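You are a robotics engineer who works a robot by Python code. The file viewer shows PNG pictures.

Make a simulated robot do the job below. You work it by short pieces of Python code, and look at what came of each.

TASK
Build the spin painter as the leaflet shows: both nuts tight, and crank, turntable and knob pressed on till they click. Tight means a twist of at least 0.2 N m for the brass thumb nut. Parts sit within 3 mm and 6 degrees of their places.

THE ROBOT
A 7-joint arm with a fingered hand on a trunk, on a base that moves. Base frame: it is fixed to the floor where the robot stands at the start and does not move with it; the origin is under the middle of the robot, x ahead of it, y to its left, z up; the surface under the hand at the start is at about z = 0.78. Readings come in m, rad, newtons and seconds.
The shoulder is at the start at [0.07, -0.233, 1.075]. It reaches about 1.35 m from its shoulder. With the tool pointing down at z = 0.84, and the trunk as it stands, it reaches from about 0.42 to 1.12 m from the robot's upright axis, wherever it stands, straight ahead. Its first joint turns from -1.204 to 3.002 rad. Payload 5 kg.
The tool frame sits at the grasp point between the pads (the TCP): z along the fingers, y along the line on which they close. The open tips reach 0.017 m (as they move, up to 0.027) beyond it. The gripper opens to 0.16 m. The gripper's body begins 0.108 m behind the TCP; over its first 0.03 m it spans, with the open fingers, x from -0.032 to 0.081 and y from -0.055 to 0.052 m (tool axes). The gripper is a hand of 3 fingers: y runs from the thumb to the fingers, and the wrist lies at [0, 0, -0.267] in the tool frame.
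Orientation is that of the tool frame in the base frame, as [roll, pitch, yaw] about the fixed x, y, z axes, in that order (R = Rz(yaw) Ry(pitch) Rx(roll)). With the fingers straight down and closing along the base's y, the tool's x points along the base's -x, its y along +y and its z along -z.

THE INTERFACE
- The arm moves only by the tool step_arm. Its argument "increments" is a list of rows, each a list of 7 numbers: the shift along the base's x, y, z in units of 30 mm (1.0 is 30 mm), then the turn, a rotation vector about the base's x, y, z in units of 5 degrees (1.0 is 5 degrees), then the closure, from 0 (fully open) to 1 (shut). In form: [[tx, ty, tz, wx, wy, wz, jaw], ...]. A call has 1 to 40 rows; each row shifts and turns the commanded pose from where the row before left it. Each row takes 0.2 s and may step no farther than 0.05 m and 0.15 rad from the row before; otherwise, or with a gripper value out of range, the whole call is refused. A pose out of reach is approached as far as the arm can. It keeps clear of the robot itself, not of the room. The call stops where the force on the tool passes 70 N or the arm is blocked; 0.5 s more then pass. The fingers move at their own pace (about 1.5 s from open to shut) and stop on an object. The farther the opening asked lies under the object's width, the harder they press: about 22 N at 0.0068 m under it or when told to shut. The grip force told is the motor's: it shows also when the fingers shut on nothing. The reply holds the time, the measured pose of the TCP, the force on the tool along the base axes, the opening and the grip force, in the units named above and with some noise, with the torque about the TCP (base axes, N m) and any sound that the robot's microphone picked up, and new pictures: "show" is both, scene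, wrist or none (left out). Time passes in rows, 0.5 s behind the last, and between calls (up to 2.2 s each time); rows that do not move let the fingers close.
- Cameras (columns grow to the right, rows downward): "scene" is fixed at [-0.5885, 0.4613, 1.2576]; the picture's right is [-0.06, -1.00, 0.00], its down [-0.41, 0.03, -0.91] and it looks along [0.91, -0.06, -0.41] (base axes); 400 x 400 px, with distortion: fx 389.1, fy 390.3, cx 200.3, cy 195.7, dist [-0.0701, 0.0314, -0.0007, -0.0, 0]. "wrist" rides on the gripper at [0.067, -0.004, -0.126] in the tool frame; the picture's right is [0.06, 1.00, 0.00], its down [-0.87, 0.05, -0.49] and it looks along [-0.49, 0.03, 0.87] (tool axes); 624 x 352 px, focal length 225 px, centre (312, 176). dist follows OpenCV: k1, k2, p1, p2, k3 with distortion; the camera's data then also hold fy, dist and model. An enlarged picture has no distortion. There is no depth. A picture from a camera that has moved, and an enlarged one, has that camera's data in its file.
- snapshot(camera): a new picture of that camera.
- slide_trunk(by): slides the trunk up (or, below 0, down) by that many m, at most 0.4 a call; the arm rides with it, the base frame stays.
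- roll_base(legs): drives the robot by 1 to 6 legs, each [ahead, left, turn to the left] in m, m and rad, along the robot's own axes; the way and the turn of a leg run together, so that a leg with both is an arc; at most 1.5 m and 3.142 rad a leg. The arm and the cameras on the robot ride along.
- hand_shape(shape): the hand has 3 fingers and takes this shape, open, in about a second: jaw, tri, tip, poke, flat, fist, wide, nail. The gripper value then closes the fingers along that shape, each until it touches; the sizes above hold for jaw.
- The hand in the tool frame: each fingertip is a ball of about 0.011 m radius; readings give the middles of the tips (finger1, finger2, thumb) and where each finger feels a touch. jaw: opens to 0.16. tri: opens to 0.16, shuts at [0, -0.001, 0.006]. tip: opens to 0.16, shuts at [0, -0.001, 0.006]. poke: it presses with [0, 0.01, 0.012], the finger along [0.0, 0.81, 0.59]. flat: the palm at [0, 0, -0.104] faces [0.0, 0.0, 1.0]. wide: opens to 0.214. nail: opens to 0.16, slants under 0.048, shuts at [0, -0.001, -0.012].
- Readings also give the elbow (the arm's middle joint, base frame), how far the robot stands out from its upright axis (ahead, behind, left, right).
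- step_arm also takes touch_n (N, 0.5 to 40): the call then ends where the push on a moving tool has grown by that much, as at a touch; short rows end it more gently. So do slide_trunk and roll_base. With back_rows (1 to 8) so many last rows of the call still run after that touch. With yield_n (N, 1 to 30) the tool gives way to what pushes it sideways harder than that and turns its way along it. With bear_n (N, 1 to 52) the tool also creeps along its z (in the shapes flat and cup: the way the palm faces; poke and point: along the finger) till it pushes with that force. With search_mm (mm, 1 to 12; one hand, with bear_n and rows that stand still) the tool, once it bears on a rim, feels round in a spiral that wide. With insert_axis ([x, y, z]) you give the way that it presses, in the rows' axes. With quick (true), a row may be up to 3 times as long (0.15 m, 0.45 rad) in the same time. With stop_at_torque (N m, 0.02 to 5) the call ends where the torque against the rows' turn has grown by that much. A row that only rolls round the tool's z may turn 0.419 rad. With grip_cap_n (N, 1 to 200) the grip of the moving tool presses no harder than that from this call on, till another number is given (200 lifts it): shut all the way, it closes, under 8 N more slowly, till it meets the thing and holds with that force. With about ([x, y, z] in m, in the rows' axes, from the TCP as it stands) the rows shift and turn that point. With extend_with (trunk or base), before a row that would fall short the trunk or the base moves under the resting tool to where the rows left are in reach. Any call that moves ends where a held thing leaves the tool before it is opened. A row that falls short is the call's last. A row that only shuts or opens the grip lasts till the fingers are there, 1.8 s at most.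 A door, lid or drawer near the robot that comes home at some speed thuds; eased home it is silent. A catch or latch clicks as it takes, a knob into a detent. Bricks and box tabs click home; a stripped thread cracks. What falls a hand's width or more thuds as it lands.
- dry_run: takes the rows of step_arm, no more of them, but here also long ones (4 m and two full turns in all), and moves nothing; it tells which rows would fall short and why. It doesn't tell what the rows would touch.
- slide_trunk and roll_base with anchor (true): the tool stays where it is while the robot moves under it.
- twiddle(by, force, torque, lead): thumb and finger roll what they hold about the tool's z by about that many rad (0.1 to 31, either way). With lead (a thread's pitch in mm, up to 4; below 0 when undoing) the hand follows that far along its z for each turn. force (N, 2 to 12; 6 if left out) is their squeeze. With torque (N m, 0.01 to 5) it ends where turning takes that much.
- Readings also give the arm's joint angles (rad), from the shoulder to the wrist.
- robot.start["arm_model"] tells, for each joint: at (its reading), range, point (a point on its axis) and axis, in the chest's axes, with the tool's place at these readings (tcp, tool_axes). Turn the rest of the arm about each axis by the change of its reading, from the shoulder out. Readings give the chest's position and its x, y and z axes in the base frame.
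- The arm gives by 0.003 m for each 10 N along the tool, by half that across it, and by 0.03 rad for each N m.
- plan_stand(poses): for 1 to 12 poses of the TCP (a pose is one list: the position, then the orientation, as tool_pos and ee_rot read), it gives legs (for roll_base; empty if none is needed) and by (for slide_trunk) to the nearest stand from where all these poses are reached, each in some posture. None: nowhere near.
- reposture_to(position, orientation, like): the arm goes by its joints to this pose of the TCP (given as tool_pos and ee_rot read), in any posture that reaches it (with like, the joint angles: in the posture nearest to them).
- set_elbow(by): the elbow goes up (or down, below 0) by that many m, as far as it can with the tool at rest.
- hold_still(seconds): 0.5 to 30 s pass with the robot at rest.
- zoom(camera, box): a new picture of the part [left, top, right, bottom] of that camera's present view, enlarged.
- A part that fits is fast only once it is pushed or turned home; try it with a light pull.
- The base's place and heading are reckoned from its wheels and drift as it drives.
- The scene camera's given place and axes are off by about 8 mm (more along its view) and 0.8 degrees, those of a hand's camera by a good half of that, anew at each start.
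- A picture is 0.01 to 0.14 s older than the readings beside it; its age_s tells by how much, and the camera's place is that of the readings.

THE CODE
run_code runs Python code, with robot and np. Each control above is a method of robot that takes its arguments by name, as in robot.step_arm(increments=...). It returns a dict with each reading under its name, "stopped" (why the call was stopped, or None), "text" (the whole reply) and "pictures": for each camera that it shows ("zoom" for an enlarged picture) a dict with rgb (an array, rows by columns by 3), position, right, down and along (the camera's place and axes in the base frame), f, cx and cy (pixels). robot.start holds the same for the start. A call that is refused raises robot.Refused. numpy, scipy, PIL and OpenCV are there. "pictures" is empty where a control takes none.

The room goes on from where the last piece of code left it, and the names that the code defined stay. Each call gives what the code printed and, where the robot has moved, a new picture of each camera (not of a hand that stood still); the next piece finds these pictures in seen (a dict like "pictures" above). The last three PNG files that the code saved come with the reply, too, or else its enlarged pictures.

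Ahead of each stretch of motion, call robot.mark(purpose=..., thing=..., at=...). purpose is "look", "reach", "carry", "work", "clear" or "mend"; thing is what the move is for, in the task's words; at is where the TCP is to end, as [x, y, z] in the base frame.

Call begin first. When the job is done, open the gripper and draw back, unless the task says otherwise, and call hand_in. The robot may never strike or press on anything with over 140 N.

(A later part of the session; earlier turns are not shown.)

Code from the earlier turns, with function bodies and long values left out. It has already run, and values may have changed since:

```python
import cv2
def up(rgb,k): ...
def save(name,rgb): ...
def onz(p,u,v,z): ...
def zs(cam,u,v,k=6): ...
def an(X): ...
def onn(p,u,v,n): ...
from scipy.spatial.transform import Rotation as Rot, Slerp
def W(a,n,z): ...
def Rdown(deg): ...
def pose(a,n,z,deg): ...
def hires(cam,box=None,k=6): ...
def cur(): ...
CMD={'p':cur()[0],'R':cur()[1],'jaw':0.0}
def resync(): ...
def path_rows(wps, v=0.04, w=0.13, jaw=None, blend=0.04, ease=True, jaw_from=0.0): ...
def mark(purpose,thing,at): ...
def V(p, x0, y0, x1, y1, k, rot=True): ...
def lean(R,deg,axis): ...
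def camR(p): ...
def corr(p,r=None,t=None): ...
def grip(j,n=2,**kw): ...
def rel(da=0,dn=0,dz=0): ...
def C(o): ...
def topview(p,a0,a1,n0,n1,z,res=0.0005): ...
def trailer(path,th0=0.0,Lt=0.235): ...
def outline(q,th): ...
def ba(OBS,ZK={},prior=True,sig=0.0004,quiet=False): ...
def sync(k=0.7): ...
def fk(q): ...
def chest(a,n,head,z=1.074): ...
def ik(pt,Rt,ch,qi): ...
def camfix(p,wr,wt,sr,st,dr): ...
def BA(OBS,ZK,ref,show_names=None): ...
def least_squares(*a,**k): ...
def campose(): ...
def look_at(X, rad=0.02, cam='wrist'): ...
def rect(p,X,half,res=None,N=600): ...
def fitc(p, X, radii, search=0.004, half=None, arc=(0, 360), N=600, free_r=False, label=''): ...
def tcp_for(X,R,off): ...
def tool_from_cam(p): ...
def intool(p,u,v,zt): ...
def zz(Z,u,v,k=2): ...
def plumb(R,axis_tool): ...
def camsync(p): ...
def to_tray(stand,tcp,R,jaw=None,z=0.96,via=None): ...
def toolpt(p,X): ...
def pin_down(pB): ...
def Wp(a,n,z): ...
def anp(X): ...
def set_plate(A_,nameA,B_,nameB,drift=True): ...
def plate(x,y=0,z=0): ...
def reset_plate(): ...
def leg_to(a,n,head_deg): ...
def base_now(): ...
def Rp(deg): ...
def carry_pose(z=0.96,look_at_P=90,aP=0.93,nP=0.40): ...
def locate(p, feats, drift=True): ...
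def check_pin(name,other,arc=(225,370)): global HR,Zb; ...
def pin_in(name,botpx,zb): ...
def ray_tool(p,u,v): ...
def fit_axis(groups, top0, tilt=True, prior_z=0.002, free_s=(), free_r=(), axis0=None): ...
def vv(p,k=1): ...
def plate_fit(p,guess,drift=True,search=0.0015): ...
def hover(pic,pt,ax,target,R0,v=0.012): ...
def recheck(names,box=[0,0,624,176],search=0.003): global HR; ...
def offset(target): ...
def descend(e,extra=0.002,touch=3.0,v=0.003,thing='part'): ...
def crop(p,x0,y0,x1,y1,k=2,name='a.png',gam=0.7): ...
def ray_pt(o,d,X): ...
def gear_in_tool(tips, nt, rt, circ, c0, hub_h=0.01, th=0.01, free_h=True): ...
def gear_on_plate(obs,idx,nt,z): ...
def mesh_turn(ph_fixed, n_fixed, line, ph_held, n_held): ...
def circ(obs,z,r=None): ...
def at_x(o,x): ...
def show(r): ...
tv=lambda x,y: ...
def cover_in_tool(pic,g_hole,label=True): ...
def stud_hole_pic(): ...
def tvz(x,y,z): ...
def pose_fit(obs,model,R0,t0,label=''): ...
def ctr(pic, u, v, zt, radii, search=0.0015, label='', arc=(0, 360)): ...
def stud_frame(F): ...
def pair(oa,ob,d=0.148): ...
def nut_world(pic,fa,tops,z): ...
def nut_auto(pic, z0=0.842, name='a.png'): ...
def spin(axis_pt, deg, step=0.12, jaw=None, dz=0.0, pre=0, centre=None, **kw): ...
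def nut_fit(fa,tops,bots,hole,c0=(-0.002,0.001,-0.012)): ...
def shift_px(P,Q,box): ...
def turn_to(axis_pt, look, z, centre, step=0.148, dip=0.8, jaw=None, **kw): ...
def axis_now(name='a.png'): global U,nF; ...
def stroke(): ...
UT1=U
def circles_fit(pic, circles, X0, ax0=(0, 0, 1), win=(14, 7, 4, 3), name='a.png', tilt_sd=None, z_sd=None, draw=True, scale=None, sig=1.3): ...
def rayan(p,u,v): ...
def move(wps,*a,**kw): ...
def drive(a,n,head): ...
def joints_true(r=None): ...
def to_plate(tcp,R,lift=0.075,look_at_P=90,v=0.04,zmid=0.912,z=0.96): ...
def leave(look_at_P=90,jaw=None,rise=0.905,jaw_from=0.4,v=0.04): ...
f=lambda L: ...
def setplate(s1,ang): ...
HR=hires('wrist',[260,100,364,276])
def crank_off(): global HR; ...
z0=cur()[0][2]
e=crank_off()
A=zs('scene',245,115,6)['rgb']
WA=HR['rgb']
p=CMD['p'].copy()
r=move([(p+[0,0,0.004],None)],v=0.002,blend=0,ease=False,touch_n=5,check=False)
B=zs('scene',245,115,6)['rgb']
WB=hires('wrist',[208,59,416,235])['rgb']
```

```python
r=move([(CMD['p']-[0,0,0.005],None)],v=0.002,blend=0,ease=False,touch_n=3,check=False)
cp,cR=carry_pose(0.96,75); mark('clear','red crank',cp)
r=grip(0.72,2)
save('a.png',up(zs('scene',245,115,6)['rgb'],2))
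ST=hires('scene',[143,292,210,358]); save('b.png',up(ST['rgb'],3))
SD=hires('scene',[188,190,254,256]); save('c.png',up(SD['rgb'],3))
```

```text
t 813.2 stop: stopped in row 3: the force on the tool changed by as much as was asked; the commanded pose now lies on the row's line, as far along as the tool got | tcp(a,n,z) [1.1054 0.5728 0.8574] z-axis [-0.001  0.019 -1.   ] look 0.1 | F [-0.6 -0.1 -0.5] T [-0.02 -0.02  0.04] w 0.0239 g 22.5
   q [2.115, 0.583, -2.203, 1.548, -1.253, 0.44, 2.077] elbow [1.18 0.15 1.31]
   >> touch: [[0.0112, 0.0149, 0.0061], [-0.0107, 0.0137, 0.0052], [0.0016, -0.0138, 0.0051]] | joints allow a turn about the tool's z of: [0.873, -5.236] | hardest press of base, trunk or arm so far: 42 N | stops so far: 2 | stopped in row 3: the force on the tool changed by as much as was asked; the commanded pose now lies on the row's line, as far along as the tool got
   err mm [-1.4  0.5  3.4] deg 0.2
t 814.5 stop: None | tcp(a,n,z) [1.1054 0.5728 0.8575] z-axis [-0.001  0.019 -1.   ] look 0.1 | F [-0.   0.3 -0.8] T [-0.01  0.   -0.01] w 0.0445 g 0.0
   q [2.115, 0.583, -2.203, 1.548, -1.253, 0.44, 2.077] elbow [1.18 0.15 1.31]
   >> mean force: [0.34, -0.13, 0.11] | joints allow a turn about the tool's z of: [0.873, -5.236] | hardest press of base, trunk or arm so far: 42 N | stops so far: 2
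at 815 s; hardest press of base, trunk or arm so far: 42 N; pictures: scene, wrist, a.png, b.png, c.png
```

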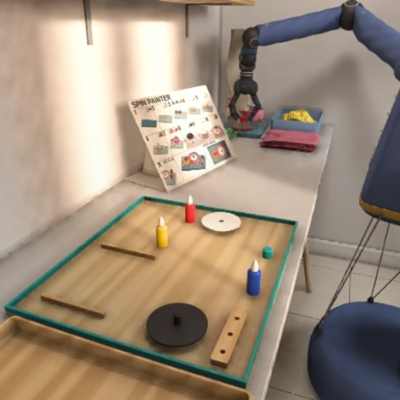

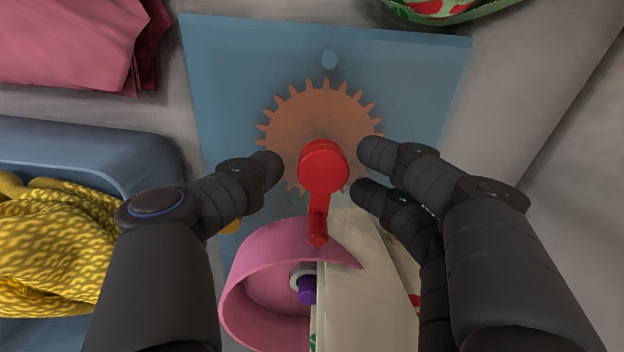

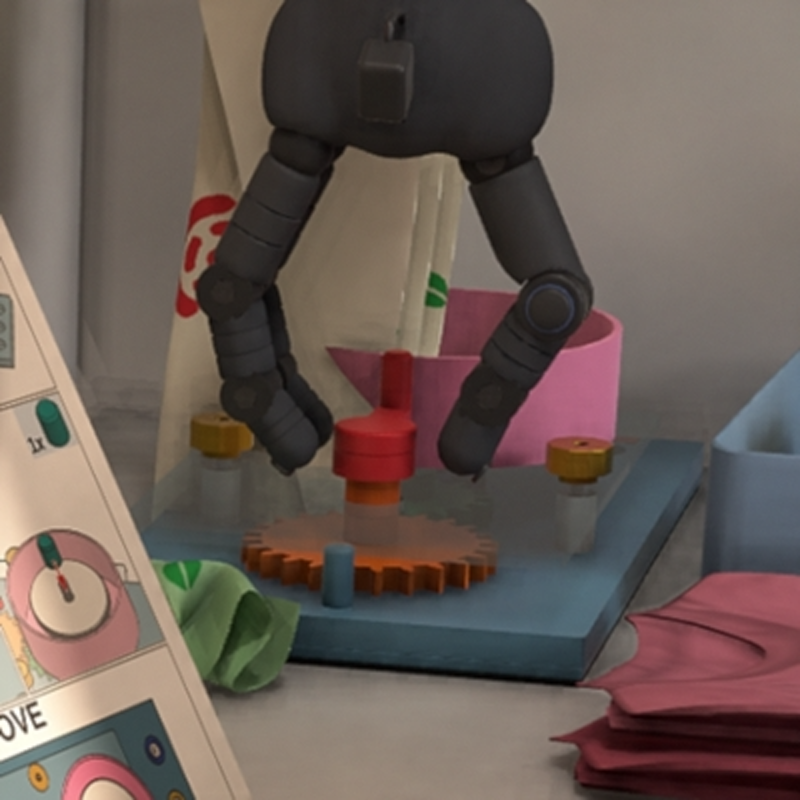

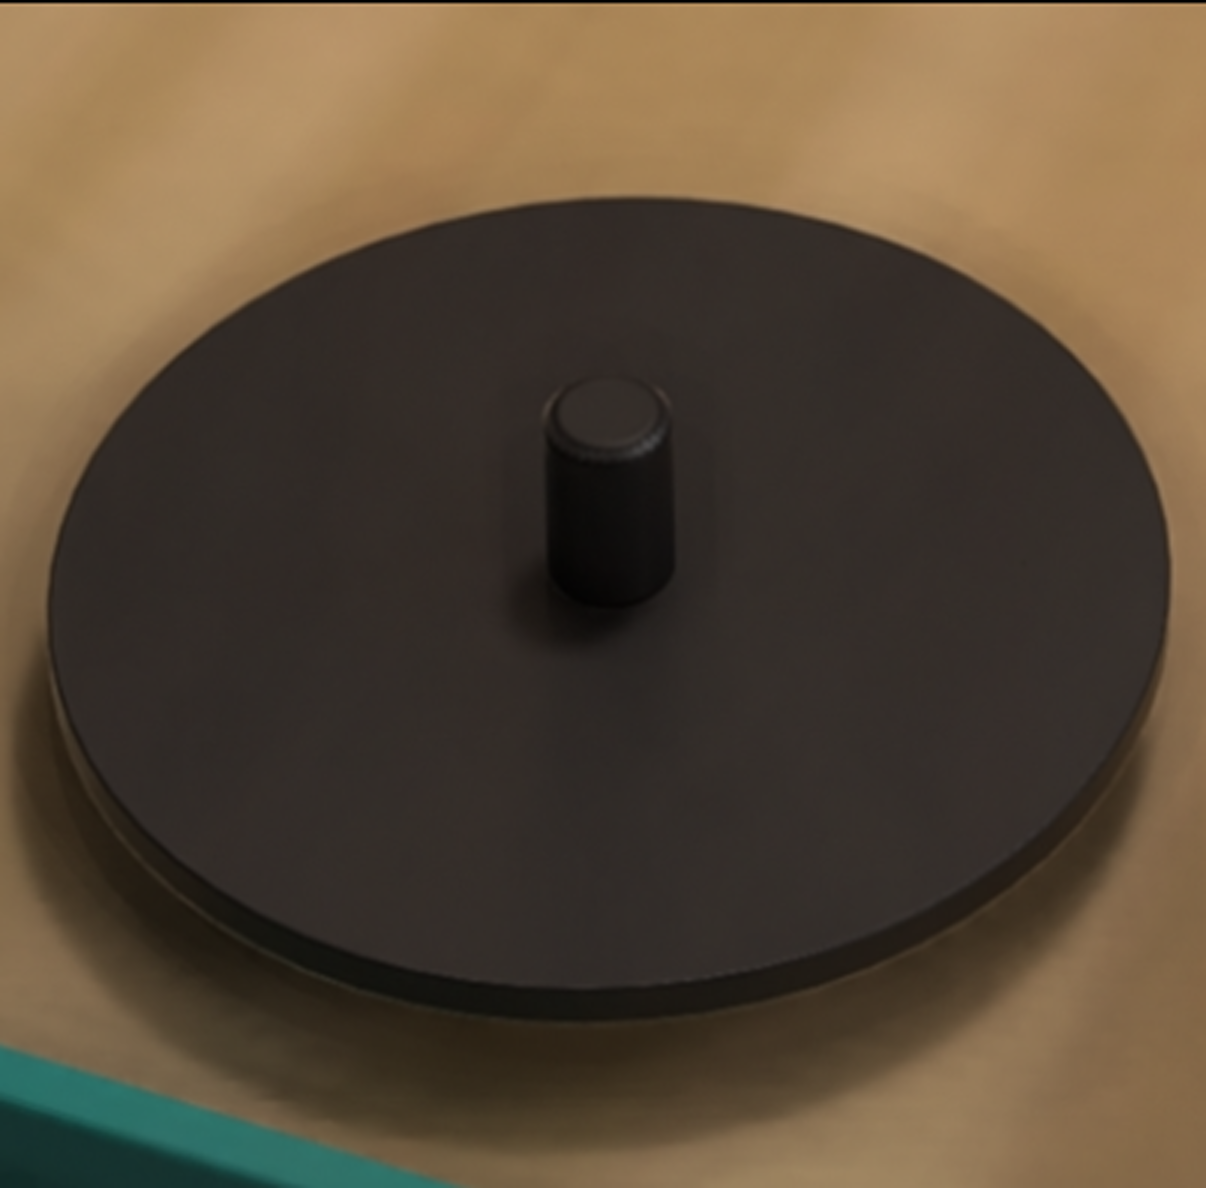

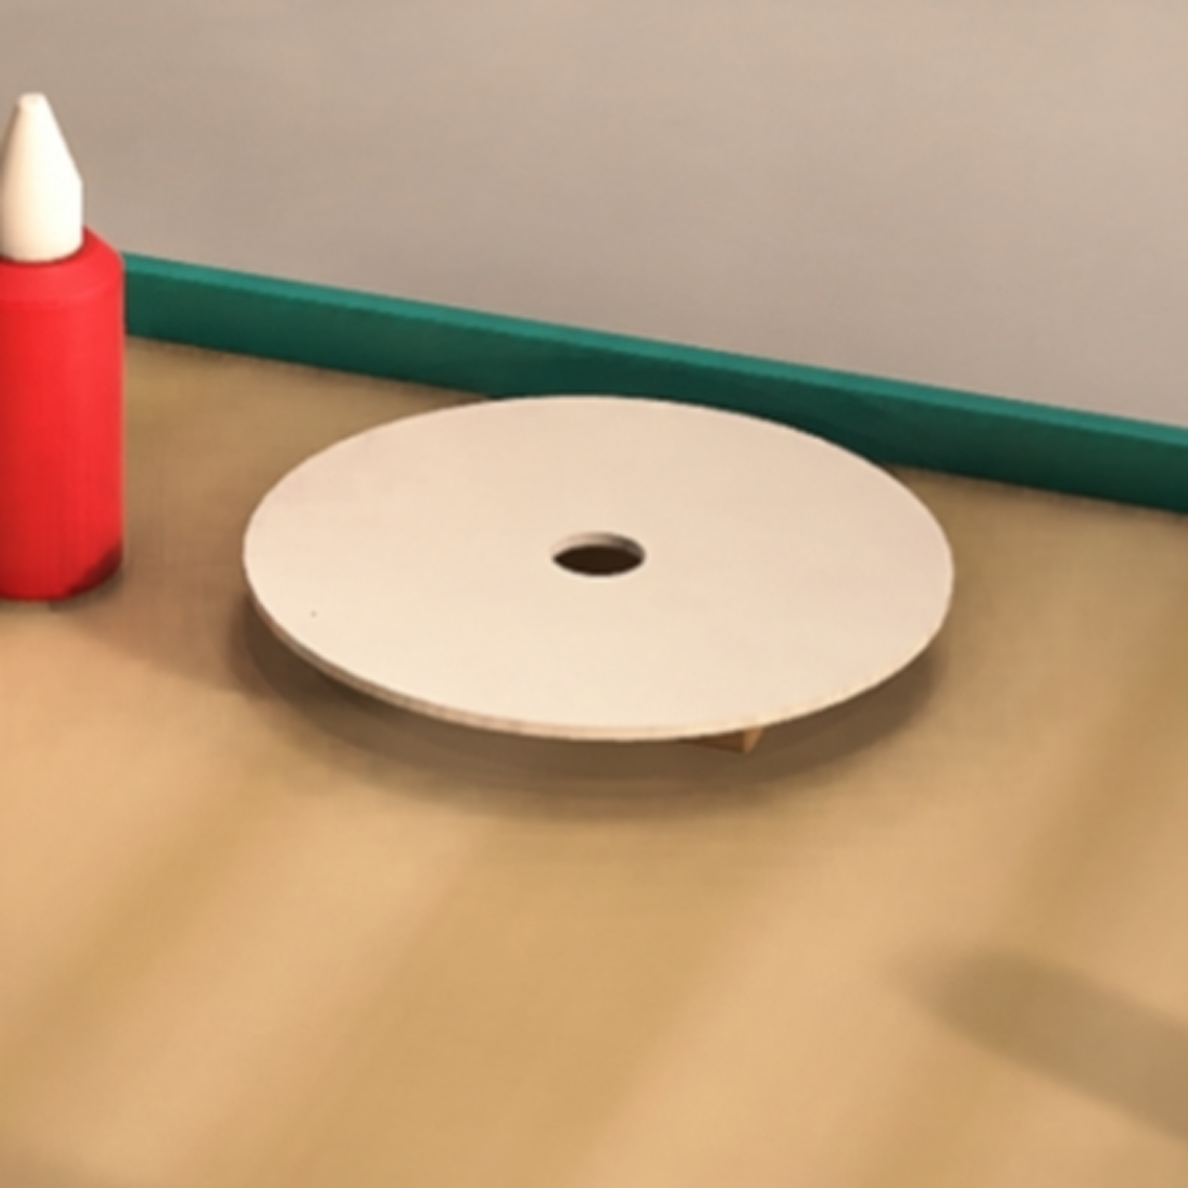

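```python
r=leave(look_at_P=65,jaw=0.78)
TT=np.array([-0.265,0.391])
mark('reach','black turntable',Wp(*TT,0.822))
drive(0.17,-0.19,113)
R=Rp(105); tg=tcp_for(Wp(TT[0],TT[1],0.822),R,[0.0073,0.0008,0]); tg[2]=0.862
r=move([(np.r_[(CMD['p']*0.2+tg*0.8)[:2],0.915],R),(tg,R)],blend=0.06,extra=1)
U=hires('wrist',[156,0,468,293])
save('a.png',(255*(cv2.resize(U['rgb'][::-1,::-1],(1248,1172),interpolation=cv2.INTER_AREA)/255.)**0.6).astype(np.uint8))
```

```text
t 817.5 stop: None | tcp(a,n,z) [0.8968 0.3415 0.9587] z-axis [-0.003  0.005 -1.   ] look 60.2 | F [0.5 0.3 0.3] T [-0.03  0.03  0.02] w 0.0347 g 0.0
   q [2.407, 0.698, -2.037, 2.255, -1.253, 0.539, 1.621] elbow [1.19 0.02 1.4 ]
   >> joints allow a turn about the tool's z of: [1.396, -4.538] | hardest press of base, trunk or arm so far: 42 N | stops so far: 2
   err mm [ 0.3  0.8 -1.3] deg 0.41
t 820.2 stop: None | tcp(a,n,z) [0.1469 0.4164 0.9578] z-axis [-0.002  0.004 -1.   ] look 102.0 | F [-0.2  0.5 -0.1] T [ 0.01 -0.    0.01] w 0.0347 g 0.0
   q [2.407, 0.693, -2.039, 2.253, -1.257, 0.538, 1.623] elbow [0.57 0.37 1.4 ]
   >> hardest press of base, trunk or arm so far: 42 N | stops so far: 2
   base [ 0.1685 -0.1829] 109.1
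t 823.6 stop: None | tcp(a,n,z) [-0.2293  0.4335  0.8628] z-axis [-0.002  0.002 -1.   ] look 100.9 | F [ 0.3 -0.3 -0.7] T [-0.   -0.02  0.02] w 0.0347 g 0.1
   q [2.108, 0.038, -1.979, 1.658, -1.138, 0.496, 1.765] elbow [0.19 0.42 1.36]
   >> joints allow a turn about the tool's z of: [1.222, -5.061] | hardest press of base, trunk or arm so far: 42 N | stops so far: 2
   err mm [ 1.1 -0.   0.8] deg 0.21
at 824 s; hardest press of base, trunk or arm so far: 42 N; pictures: scene, wrist, a.png
```

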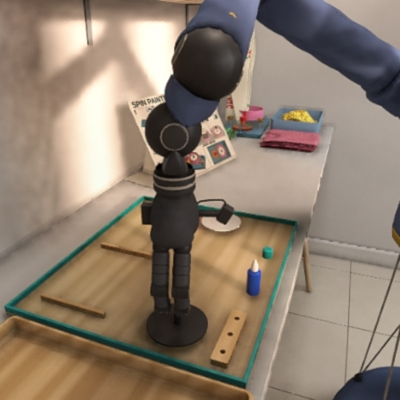

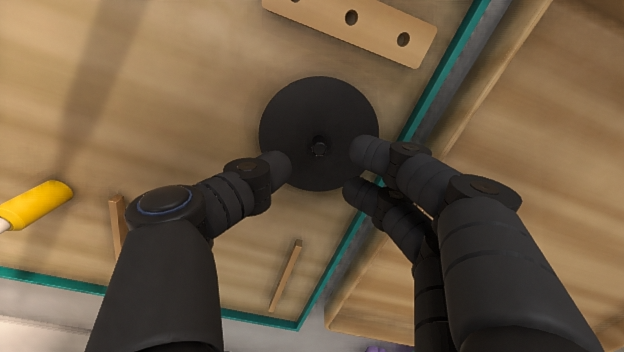

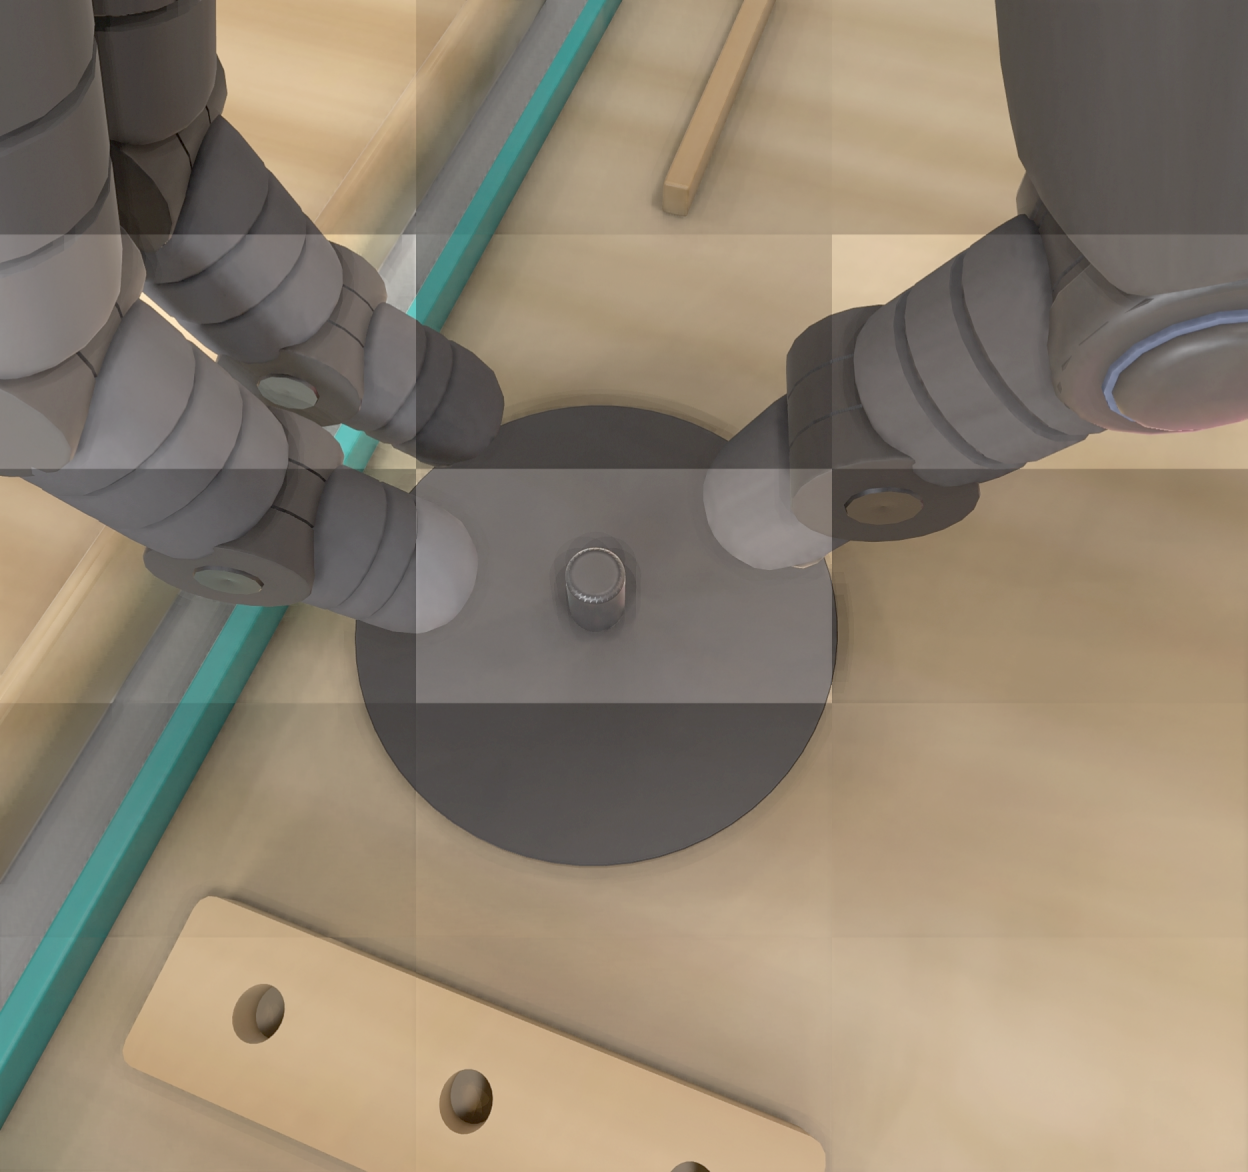

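```python
UT=U; h,w=U['rgb'].shape[:2]; f=lambda L:[(U,w-1-u*w/1248,h-1-v*h/1172) for u,v in L]
D0,rr=circ(f([(596,405),(356,640),(596,866),(837,630),(420,795),(770,795)]),0.802); print(an(D0),rr)
O=[]
D,o=fitc(U,D0,[rr],0.002,N=700,free_r=True,label='disc');O.append(o)
S0=onz(*C(f([(595,572)])[0]),0.822); Sp,o=fitc(U,S0,[0.0047],0.001,N=700,free_r=True,label='spindle');O.append(o)
save('a.png',(255*(np.hstack(O)/255.)**0.7).astype(np.uint8))
print('diff',an(Sp-D),toolpt(U,Sp))
# cross-check heights with the earlier view over the bowl and the scene view
for z in (0.80,0.802,0.804):
    Ds,r_=circ([(ST,u/3,v/3) for u,v in [(620,198),(50,600),(600,988),(1170,570),(200,860),(1000,870),(250,305),(1000,295)]],z) if False else (None,None)
h1,w1=UT1['rgb'].shape[:2]; f1=lambda L:[(UT1,w1-1-u*w1/1400,h1-1-v*h1/789.7) for u,v in L]
for z in (0.80,0.802,0.804):
    a_1,r1=circ(f1([(162,570),(245,657),(426,500),(350,622),(190,495),(400,565),(180,630)]),z); a_2,r2=circ(f([(596,405),(356,640),(596,866),(837,630),(420,795),(770,795)]),z); print(z,r1,r2)
```

```text
[-0.232   0.4345  0.802 ] 0.05168712596578381
  fit disc [-0.2321  0.4345  0.802 ] off mm [-0.1  0. ] score 0.78 r x1.001
  fit spindle [-0.2323  0.4335  0.822 ] off mm [-0.4 -0.2] score 0.50 r x1.058
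diff [-0.0002 -0.001   0.02  ] [-0.      0.0026  0.0404]
0.8 0.053919398104682416 0.05225055191106914
0.802 0.05343229306594019 0.05168712596578381
0.804 0.05294518802727538 0.051123700020517054
at 824 s; hardest press of base, trunk or arm so far: 42 N; pictures: a.png
```

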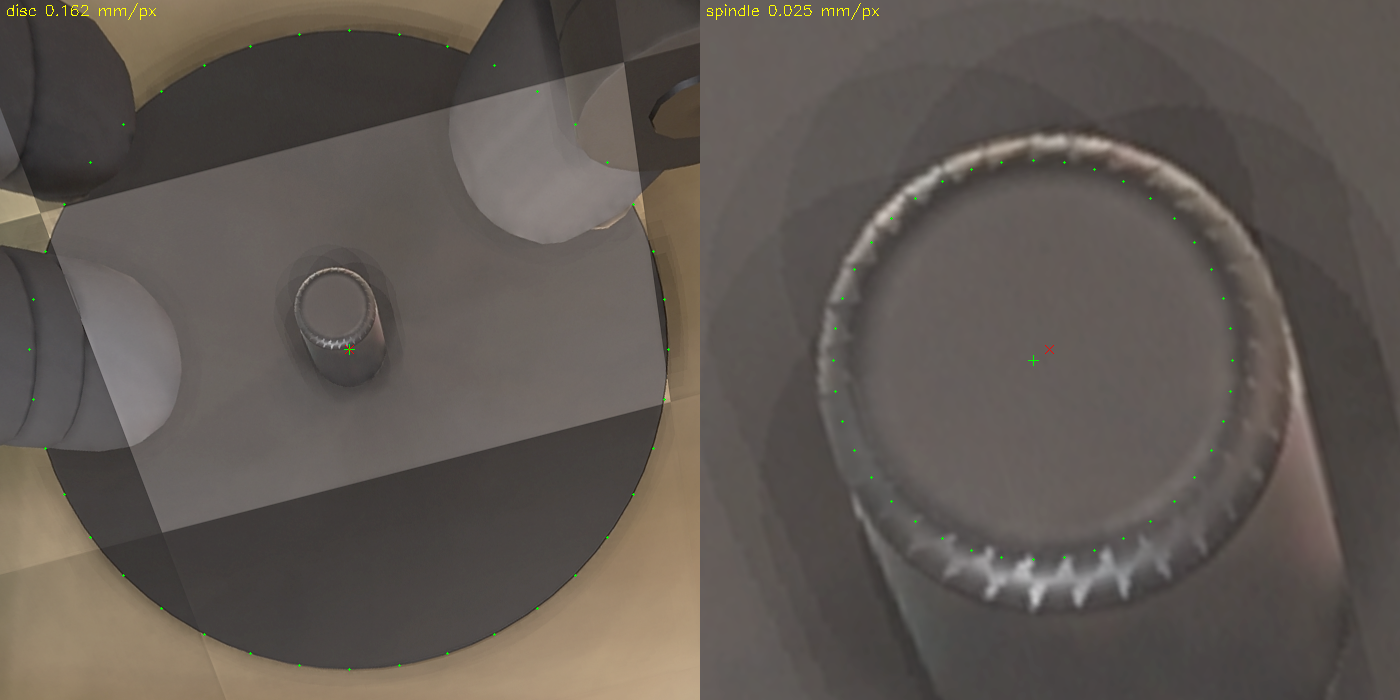

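```python
CMD['p'],CMD['R']=tool_from_cam(U)
D=np.r_[D[:2]+W(0,0.0003,0)[:2],0.801]; PINCH=np.array([0.0073,0.0008,0.005])
R=Rp(105)*Rot.from_rotvec([np.radians(-2.3),0,0]); tg=tcp_for(D,R,PINCH); tg[2]=0.8225
mark('reach','black turntable',tg)
r=move([(tg+[0,0,0.018],R),(tg,R)],v=0.012,blend=0.015,jaw=0.86,extra=1)
def tt_fit(name='a.png',guess=None,**kw):
    global U
    U=hires('wrist',[208,59,416,235])
    return circles_fit(U,TTC,guess,name=name,**kw)
TTC=[(0,0.052),(0.017,0.0059)]
t0=tt_fit(guess=D,win=(24,12,6,3),tilt_sd=0.01)
print(toolpt(U,t0[0]+[0,0,0.014])*1000)
save('b.png',(255*(U['rgb'][::-1,::-1]/255.)**0.6).astype(np.uint8))
save('c.png',up(zs('scene',177,315,6)['rgb'],2))
```

```text
t 825.0 stop: None | tcp(a,n,z) [-0.2335  0.4413  0.8224] z-axis [-0.039 -0.005 -0.999] look 100.9 | F [ 0.6 -0.8  0. ] T [-0.01 -0.    0.02] w 0.022 g 0.1
   q [2.058, 0.054, -1.998, 1.667, -1.086, 0.431, 1.77] elbow [0.2  0.43 1.32]
   >> joints allow a turn about the tool's z of: [1.222, -5.061] | hardest press of base, trunk or arm so far: 42 N | stops so far: 2
   err mm [-1.  -0.9 -0.1] deg 0.2
  circles [-0.2329  0.4348  0.8003] lean deg [ 0.1 -0.1] | tool mm [ 7.9 -0.2 21.3] axis [ 0.001 -0.039  0.999] inl 167/240 rms 0.50
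[7.8438 0.3928 7.2878]
at 825 s; hardest press of base, trunk or arm so far: 42 N; pictures: scene, wrist, a.png, b.png, c.png
```

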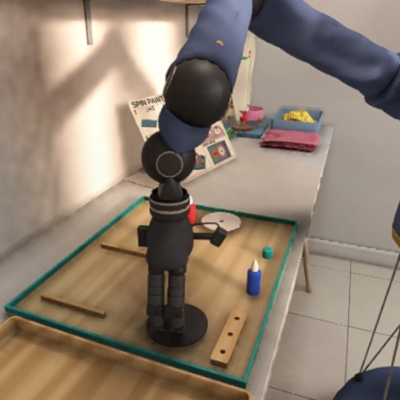

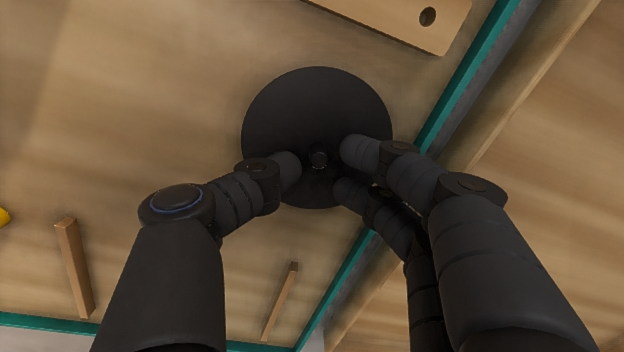

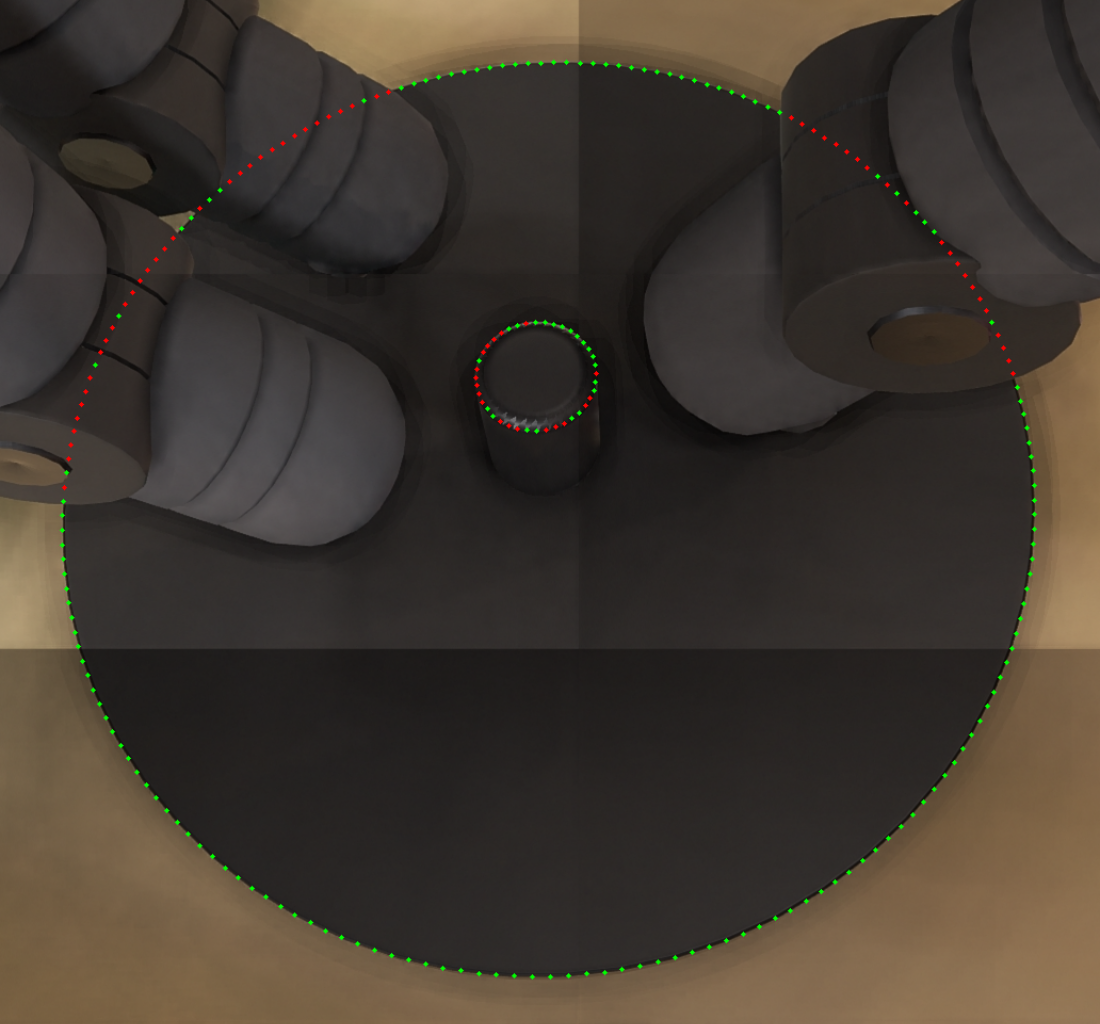

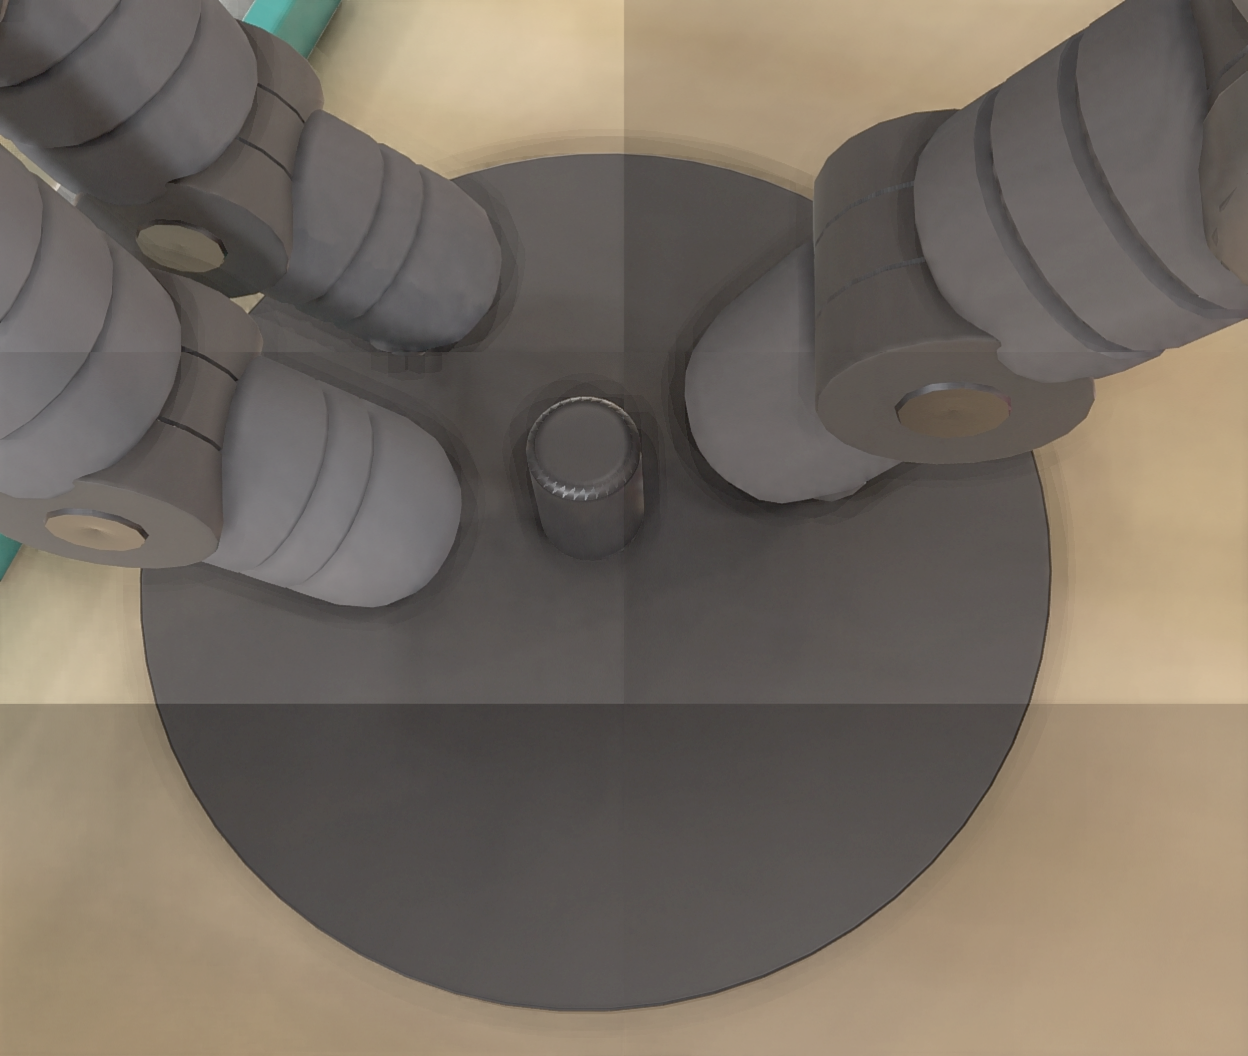

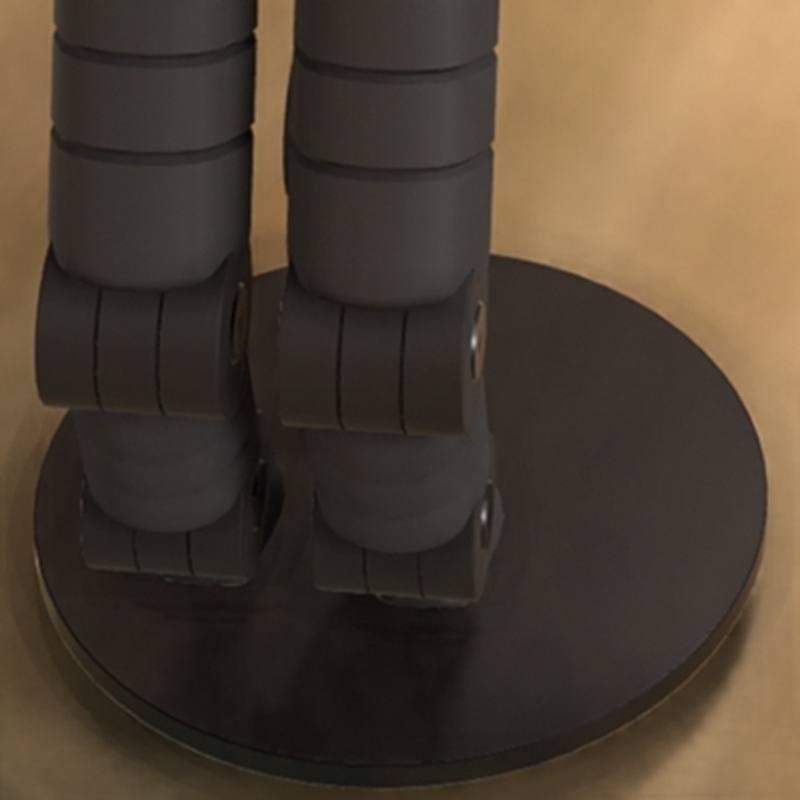

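```python
CMD['p'],CMD['R']=tool_from_cam(U); p=CMD['p'].copy()
sh=CMD['R'].apply([0.0005,-0.0004,0])*[1,1,0]
r=move([(p+sh-[0,0,0.0045],None)],v=0.0015,blend=0,ease=False,touch_n=2,check=False)
t1=tt_fit(guess=t0[0],win=(16,8,4,3),tilt_sd=0.03)
r=grip(1.0,4,grip_cap_n=7)
print([l for l in r['text'].split('\n') if l.startswith('fingertips')])
t2=tt_fit('b.png',guess=t1[0],win=(16,8,4,3),tilt_sd=0.1)
```

```text
t 826.3 stop: stopped in row 4: the force on the tool changed by as much as was asked; the commanded pose now lies on the row's line, as far along as the tool got | tcp(a,n,z) [-0.2324  0.4403  0.8222] z-axis [-0.037 -0.004 -0.999] look 100.9 | F [ 0.6 -0.6  1.7] T [ 0.   -0.05  0.  ] w 0.0221 g 0.0
   q [2.054, 0.054, -1.998, 1.669, -1.087, 0.429, 1.772] elbow [0.2  0.44 1.33]
   >> touch: [-, -, [0.0059, -0.0266, 0.0199]] | joints allow a turn about the tool's z of: [1.222, -5.061] | hardest press of base, trunk or arm so far: 42 N | stops so far: 2 | stopped in row 4: the force on the tool changed by as much as was asked; the commanded pose now lies on the row's line, as far along as the tool got
   err mm [ 0.8 -2.   5.1] deg 0.23
  circles [-0.2329  0.4341  0.8019] lean deg [1.3 0.3] | tool mm [ 7.1  0.  19.2] axis [ 0.004 -0.014  1.   ] inl 169/240 rms 0.55
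t 828.4 stop: None | tcp(a,n,z) [-0.2328  0.44    0.8219] z-axis [-0.039 -0.006 -0.999] look 101.5 | F [ 0.1 -0.4  0.4] T [ 0.03  0.01 -0.01] w 0.0014 g 6.7
   q [2.054, 0.054, -1.998, 1.667, -1.086, 0.429, 1.763] elbow [0.19 0.44 1.33]
   >> mean force: [0.1, -0.12, 1.32] | touch: [[0.0104, 0.0069, 0.0066], -, [0.003, -0.0052, 0.0067]] | joints allow a turn about the tool's z of: [1.222, -5.061] | hardest press of base, trunk or arm so far: 42 N | stops so far: 2
['fingertips: [[0.0149, 0.0124, 0.007], [-0.0147, 0.0063, 0.004], [-0.0002, -0.0111, 0.0039]]']
  circles [-0.235   0.4337  0.8005] lean deg [ 0.2 -0.2] | tool mm [ 6.8  2.4 19.5] axis [-0.002 -0.036  0.999] inl 132/240 rms 0.44
at 828 s; hardest press of base, trunk or arm so far: 42 N; pictures: scene, wrist, a.png, b.png
```

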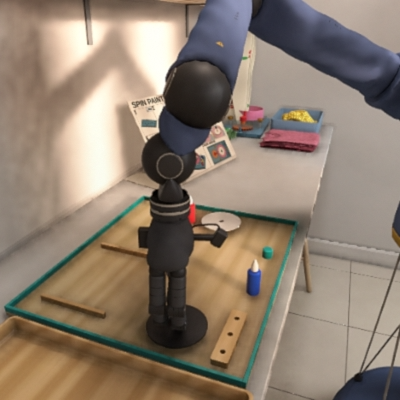

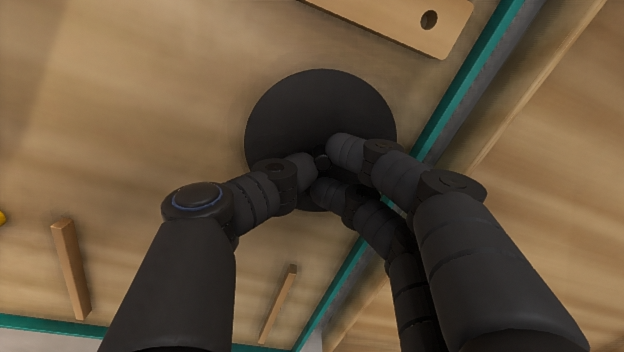

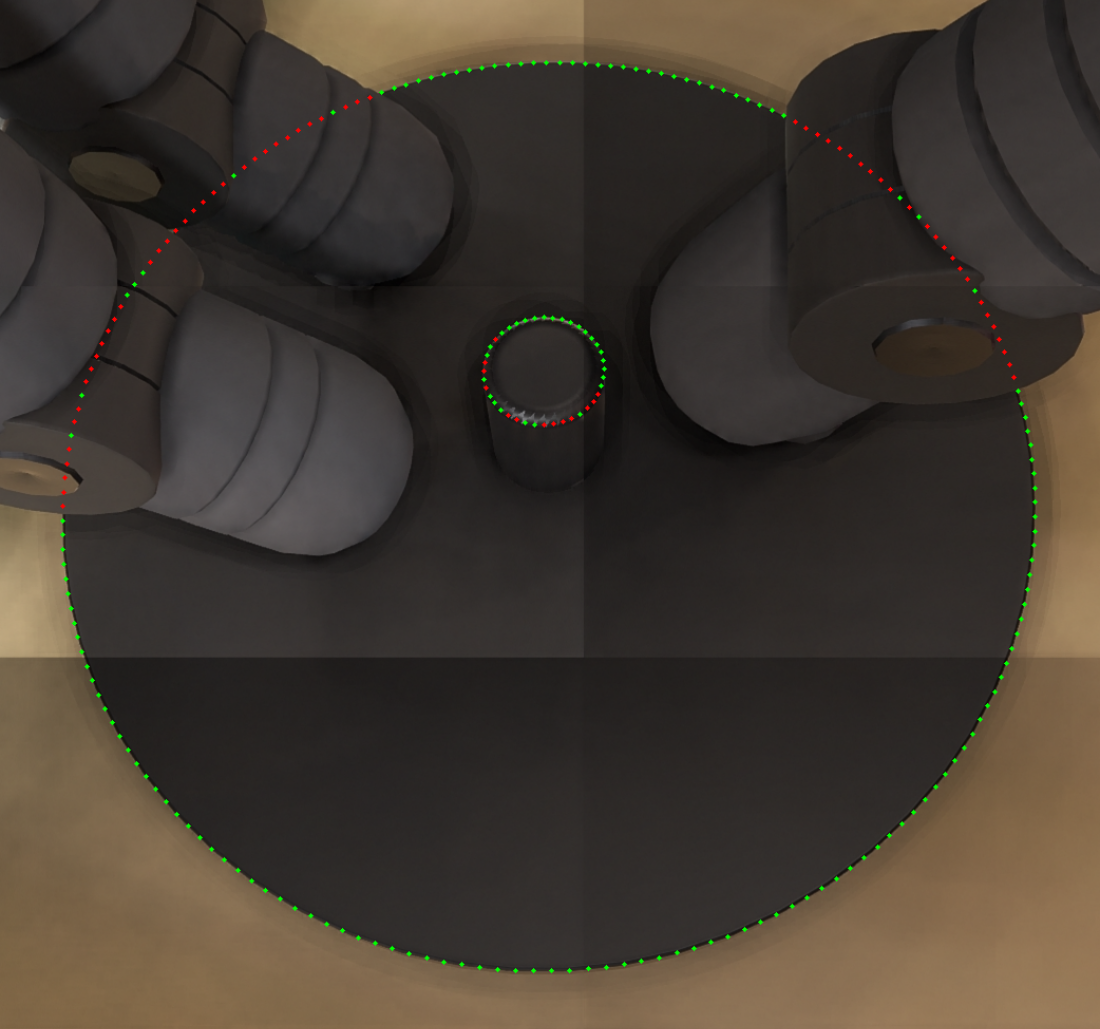

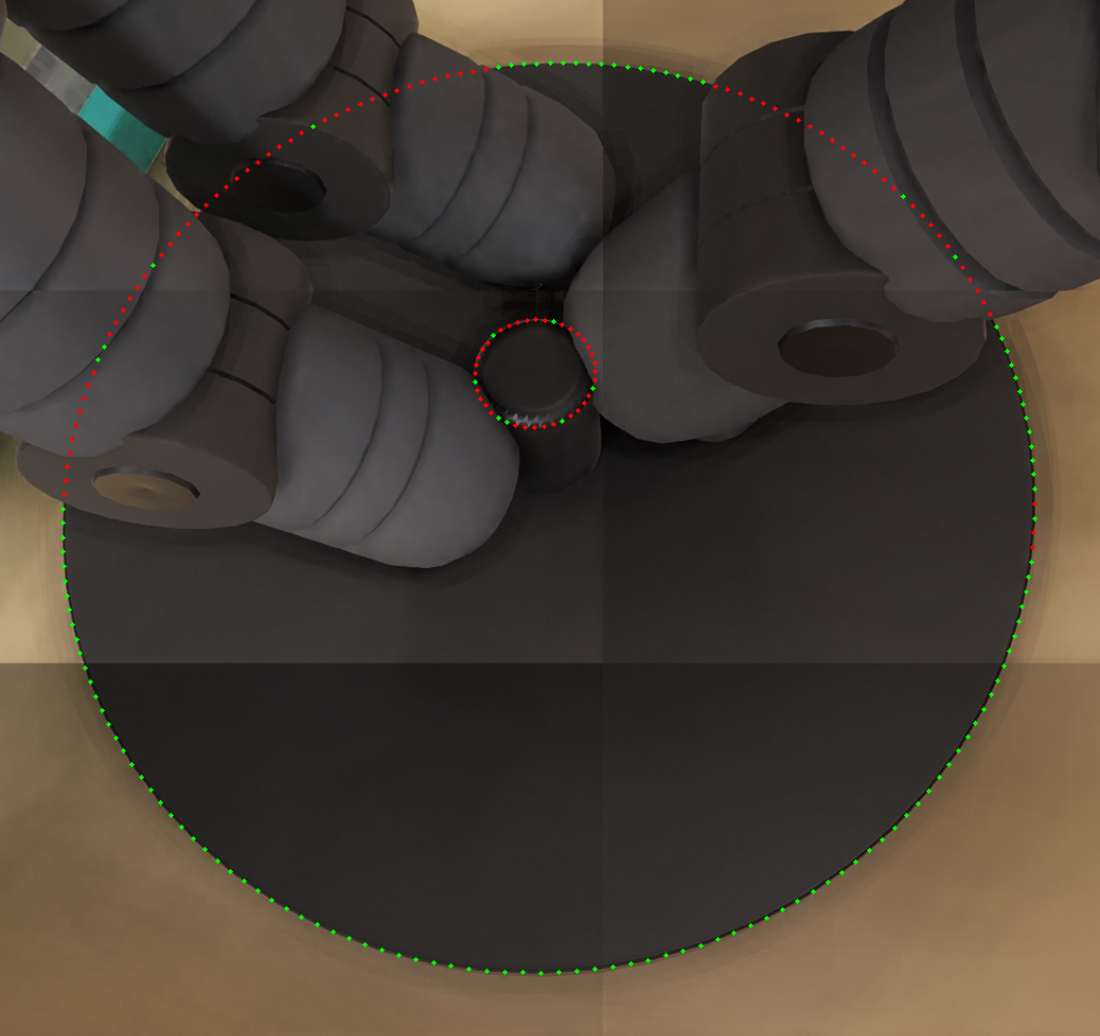

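```python
mark('carry','black turntable',plate('ptop',0,0.023))
sync(); r=move([(rel(0,0,0.025),None)],v=0.006,ease=False,check=False,extra=1)
tc,Rc=cur()
t3=tt_fit('a.png',guess=tc+Rc.apply(t2[2]),win=(24,12,6,3),tilt_sd=0.2)
save('b.png',up(zs('scene',177,305,6)['rgb'],2))
```

```text
t 829.7 stop: None | tcp(a,n,z) [-0.2327  0.4414  0.8465] z-axis [-0.039 -0.006 -0.999] look 101.5 | F [-0.1  0.4 -0.5] T [-0.   -0.01 -0.02] w 0.0014 g 6.9
   q [2.079, 0.061, -1.979, 1.663, -1.108, 0.457, 1.754] elbow [0.2  0.43 1.34]
   >> touch: [[0.0096, 0.0069, 0.0071], -, [0.0028, -0.0052, 0.0076]] | joints allow a turn about the tool's z of: [1.222, -5.061] | hardest press of base, trunk or arm so far: 42 N | stops so far: 2
   err mm [-0.   1.4 -0.5] deg 0.19
  circles [-0.2329  0.4355  0.8261] lean deg [ 0.3 -0.4] | tool mm [ 6.8  2.3 19.7] axis [-0.005 -0.037  0.999] inl 145/240 rms 0.52
at 830 s; hardest press of base, trunk or arm so far: 42 N; pictures: scene, wrist, a.png, b.png
```

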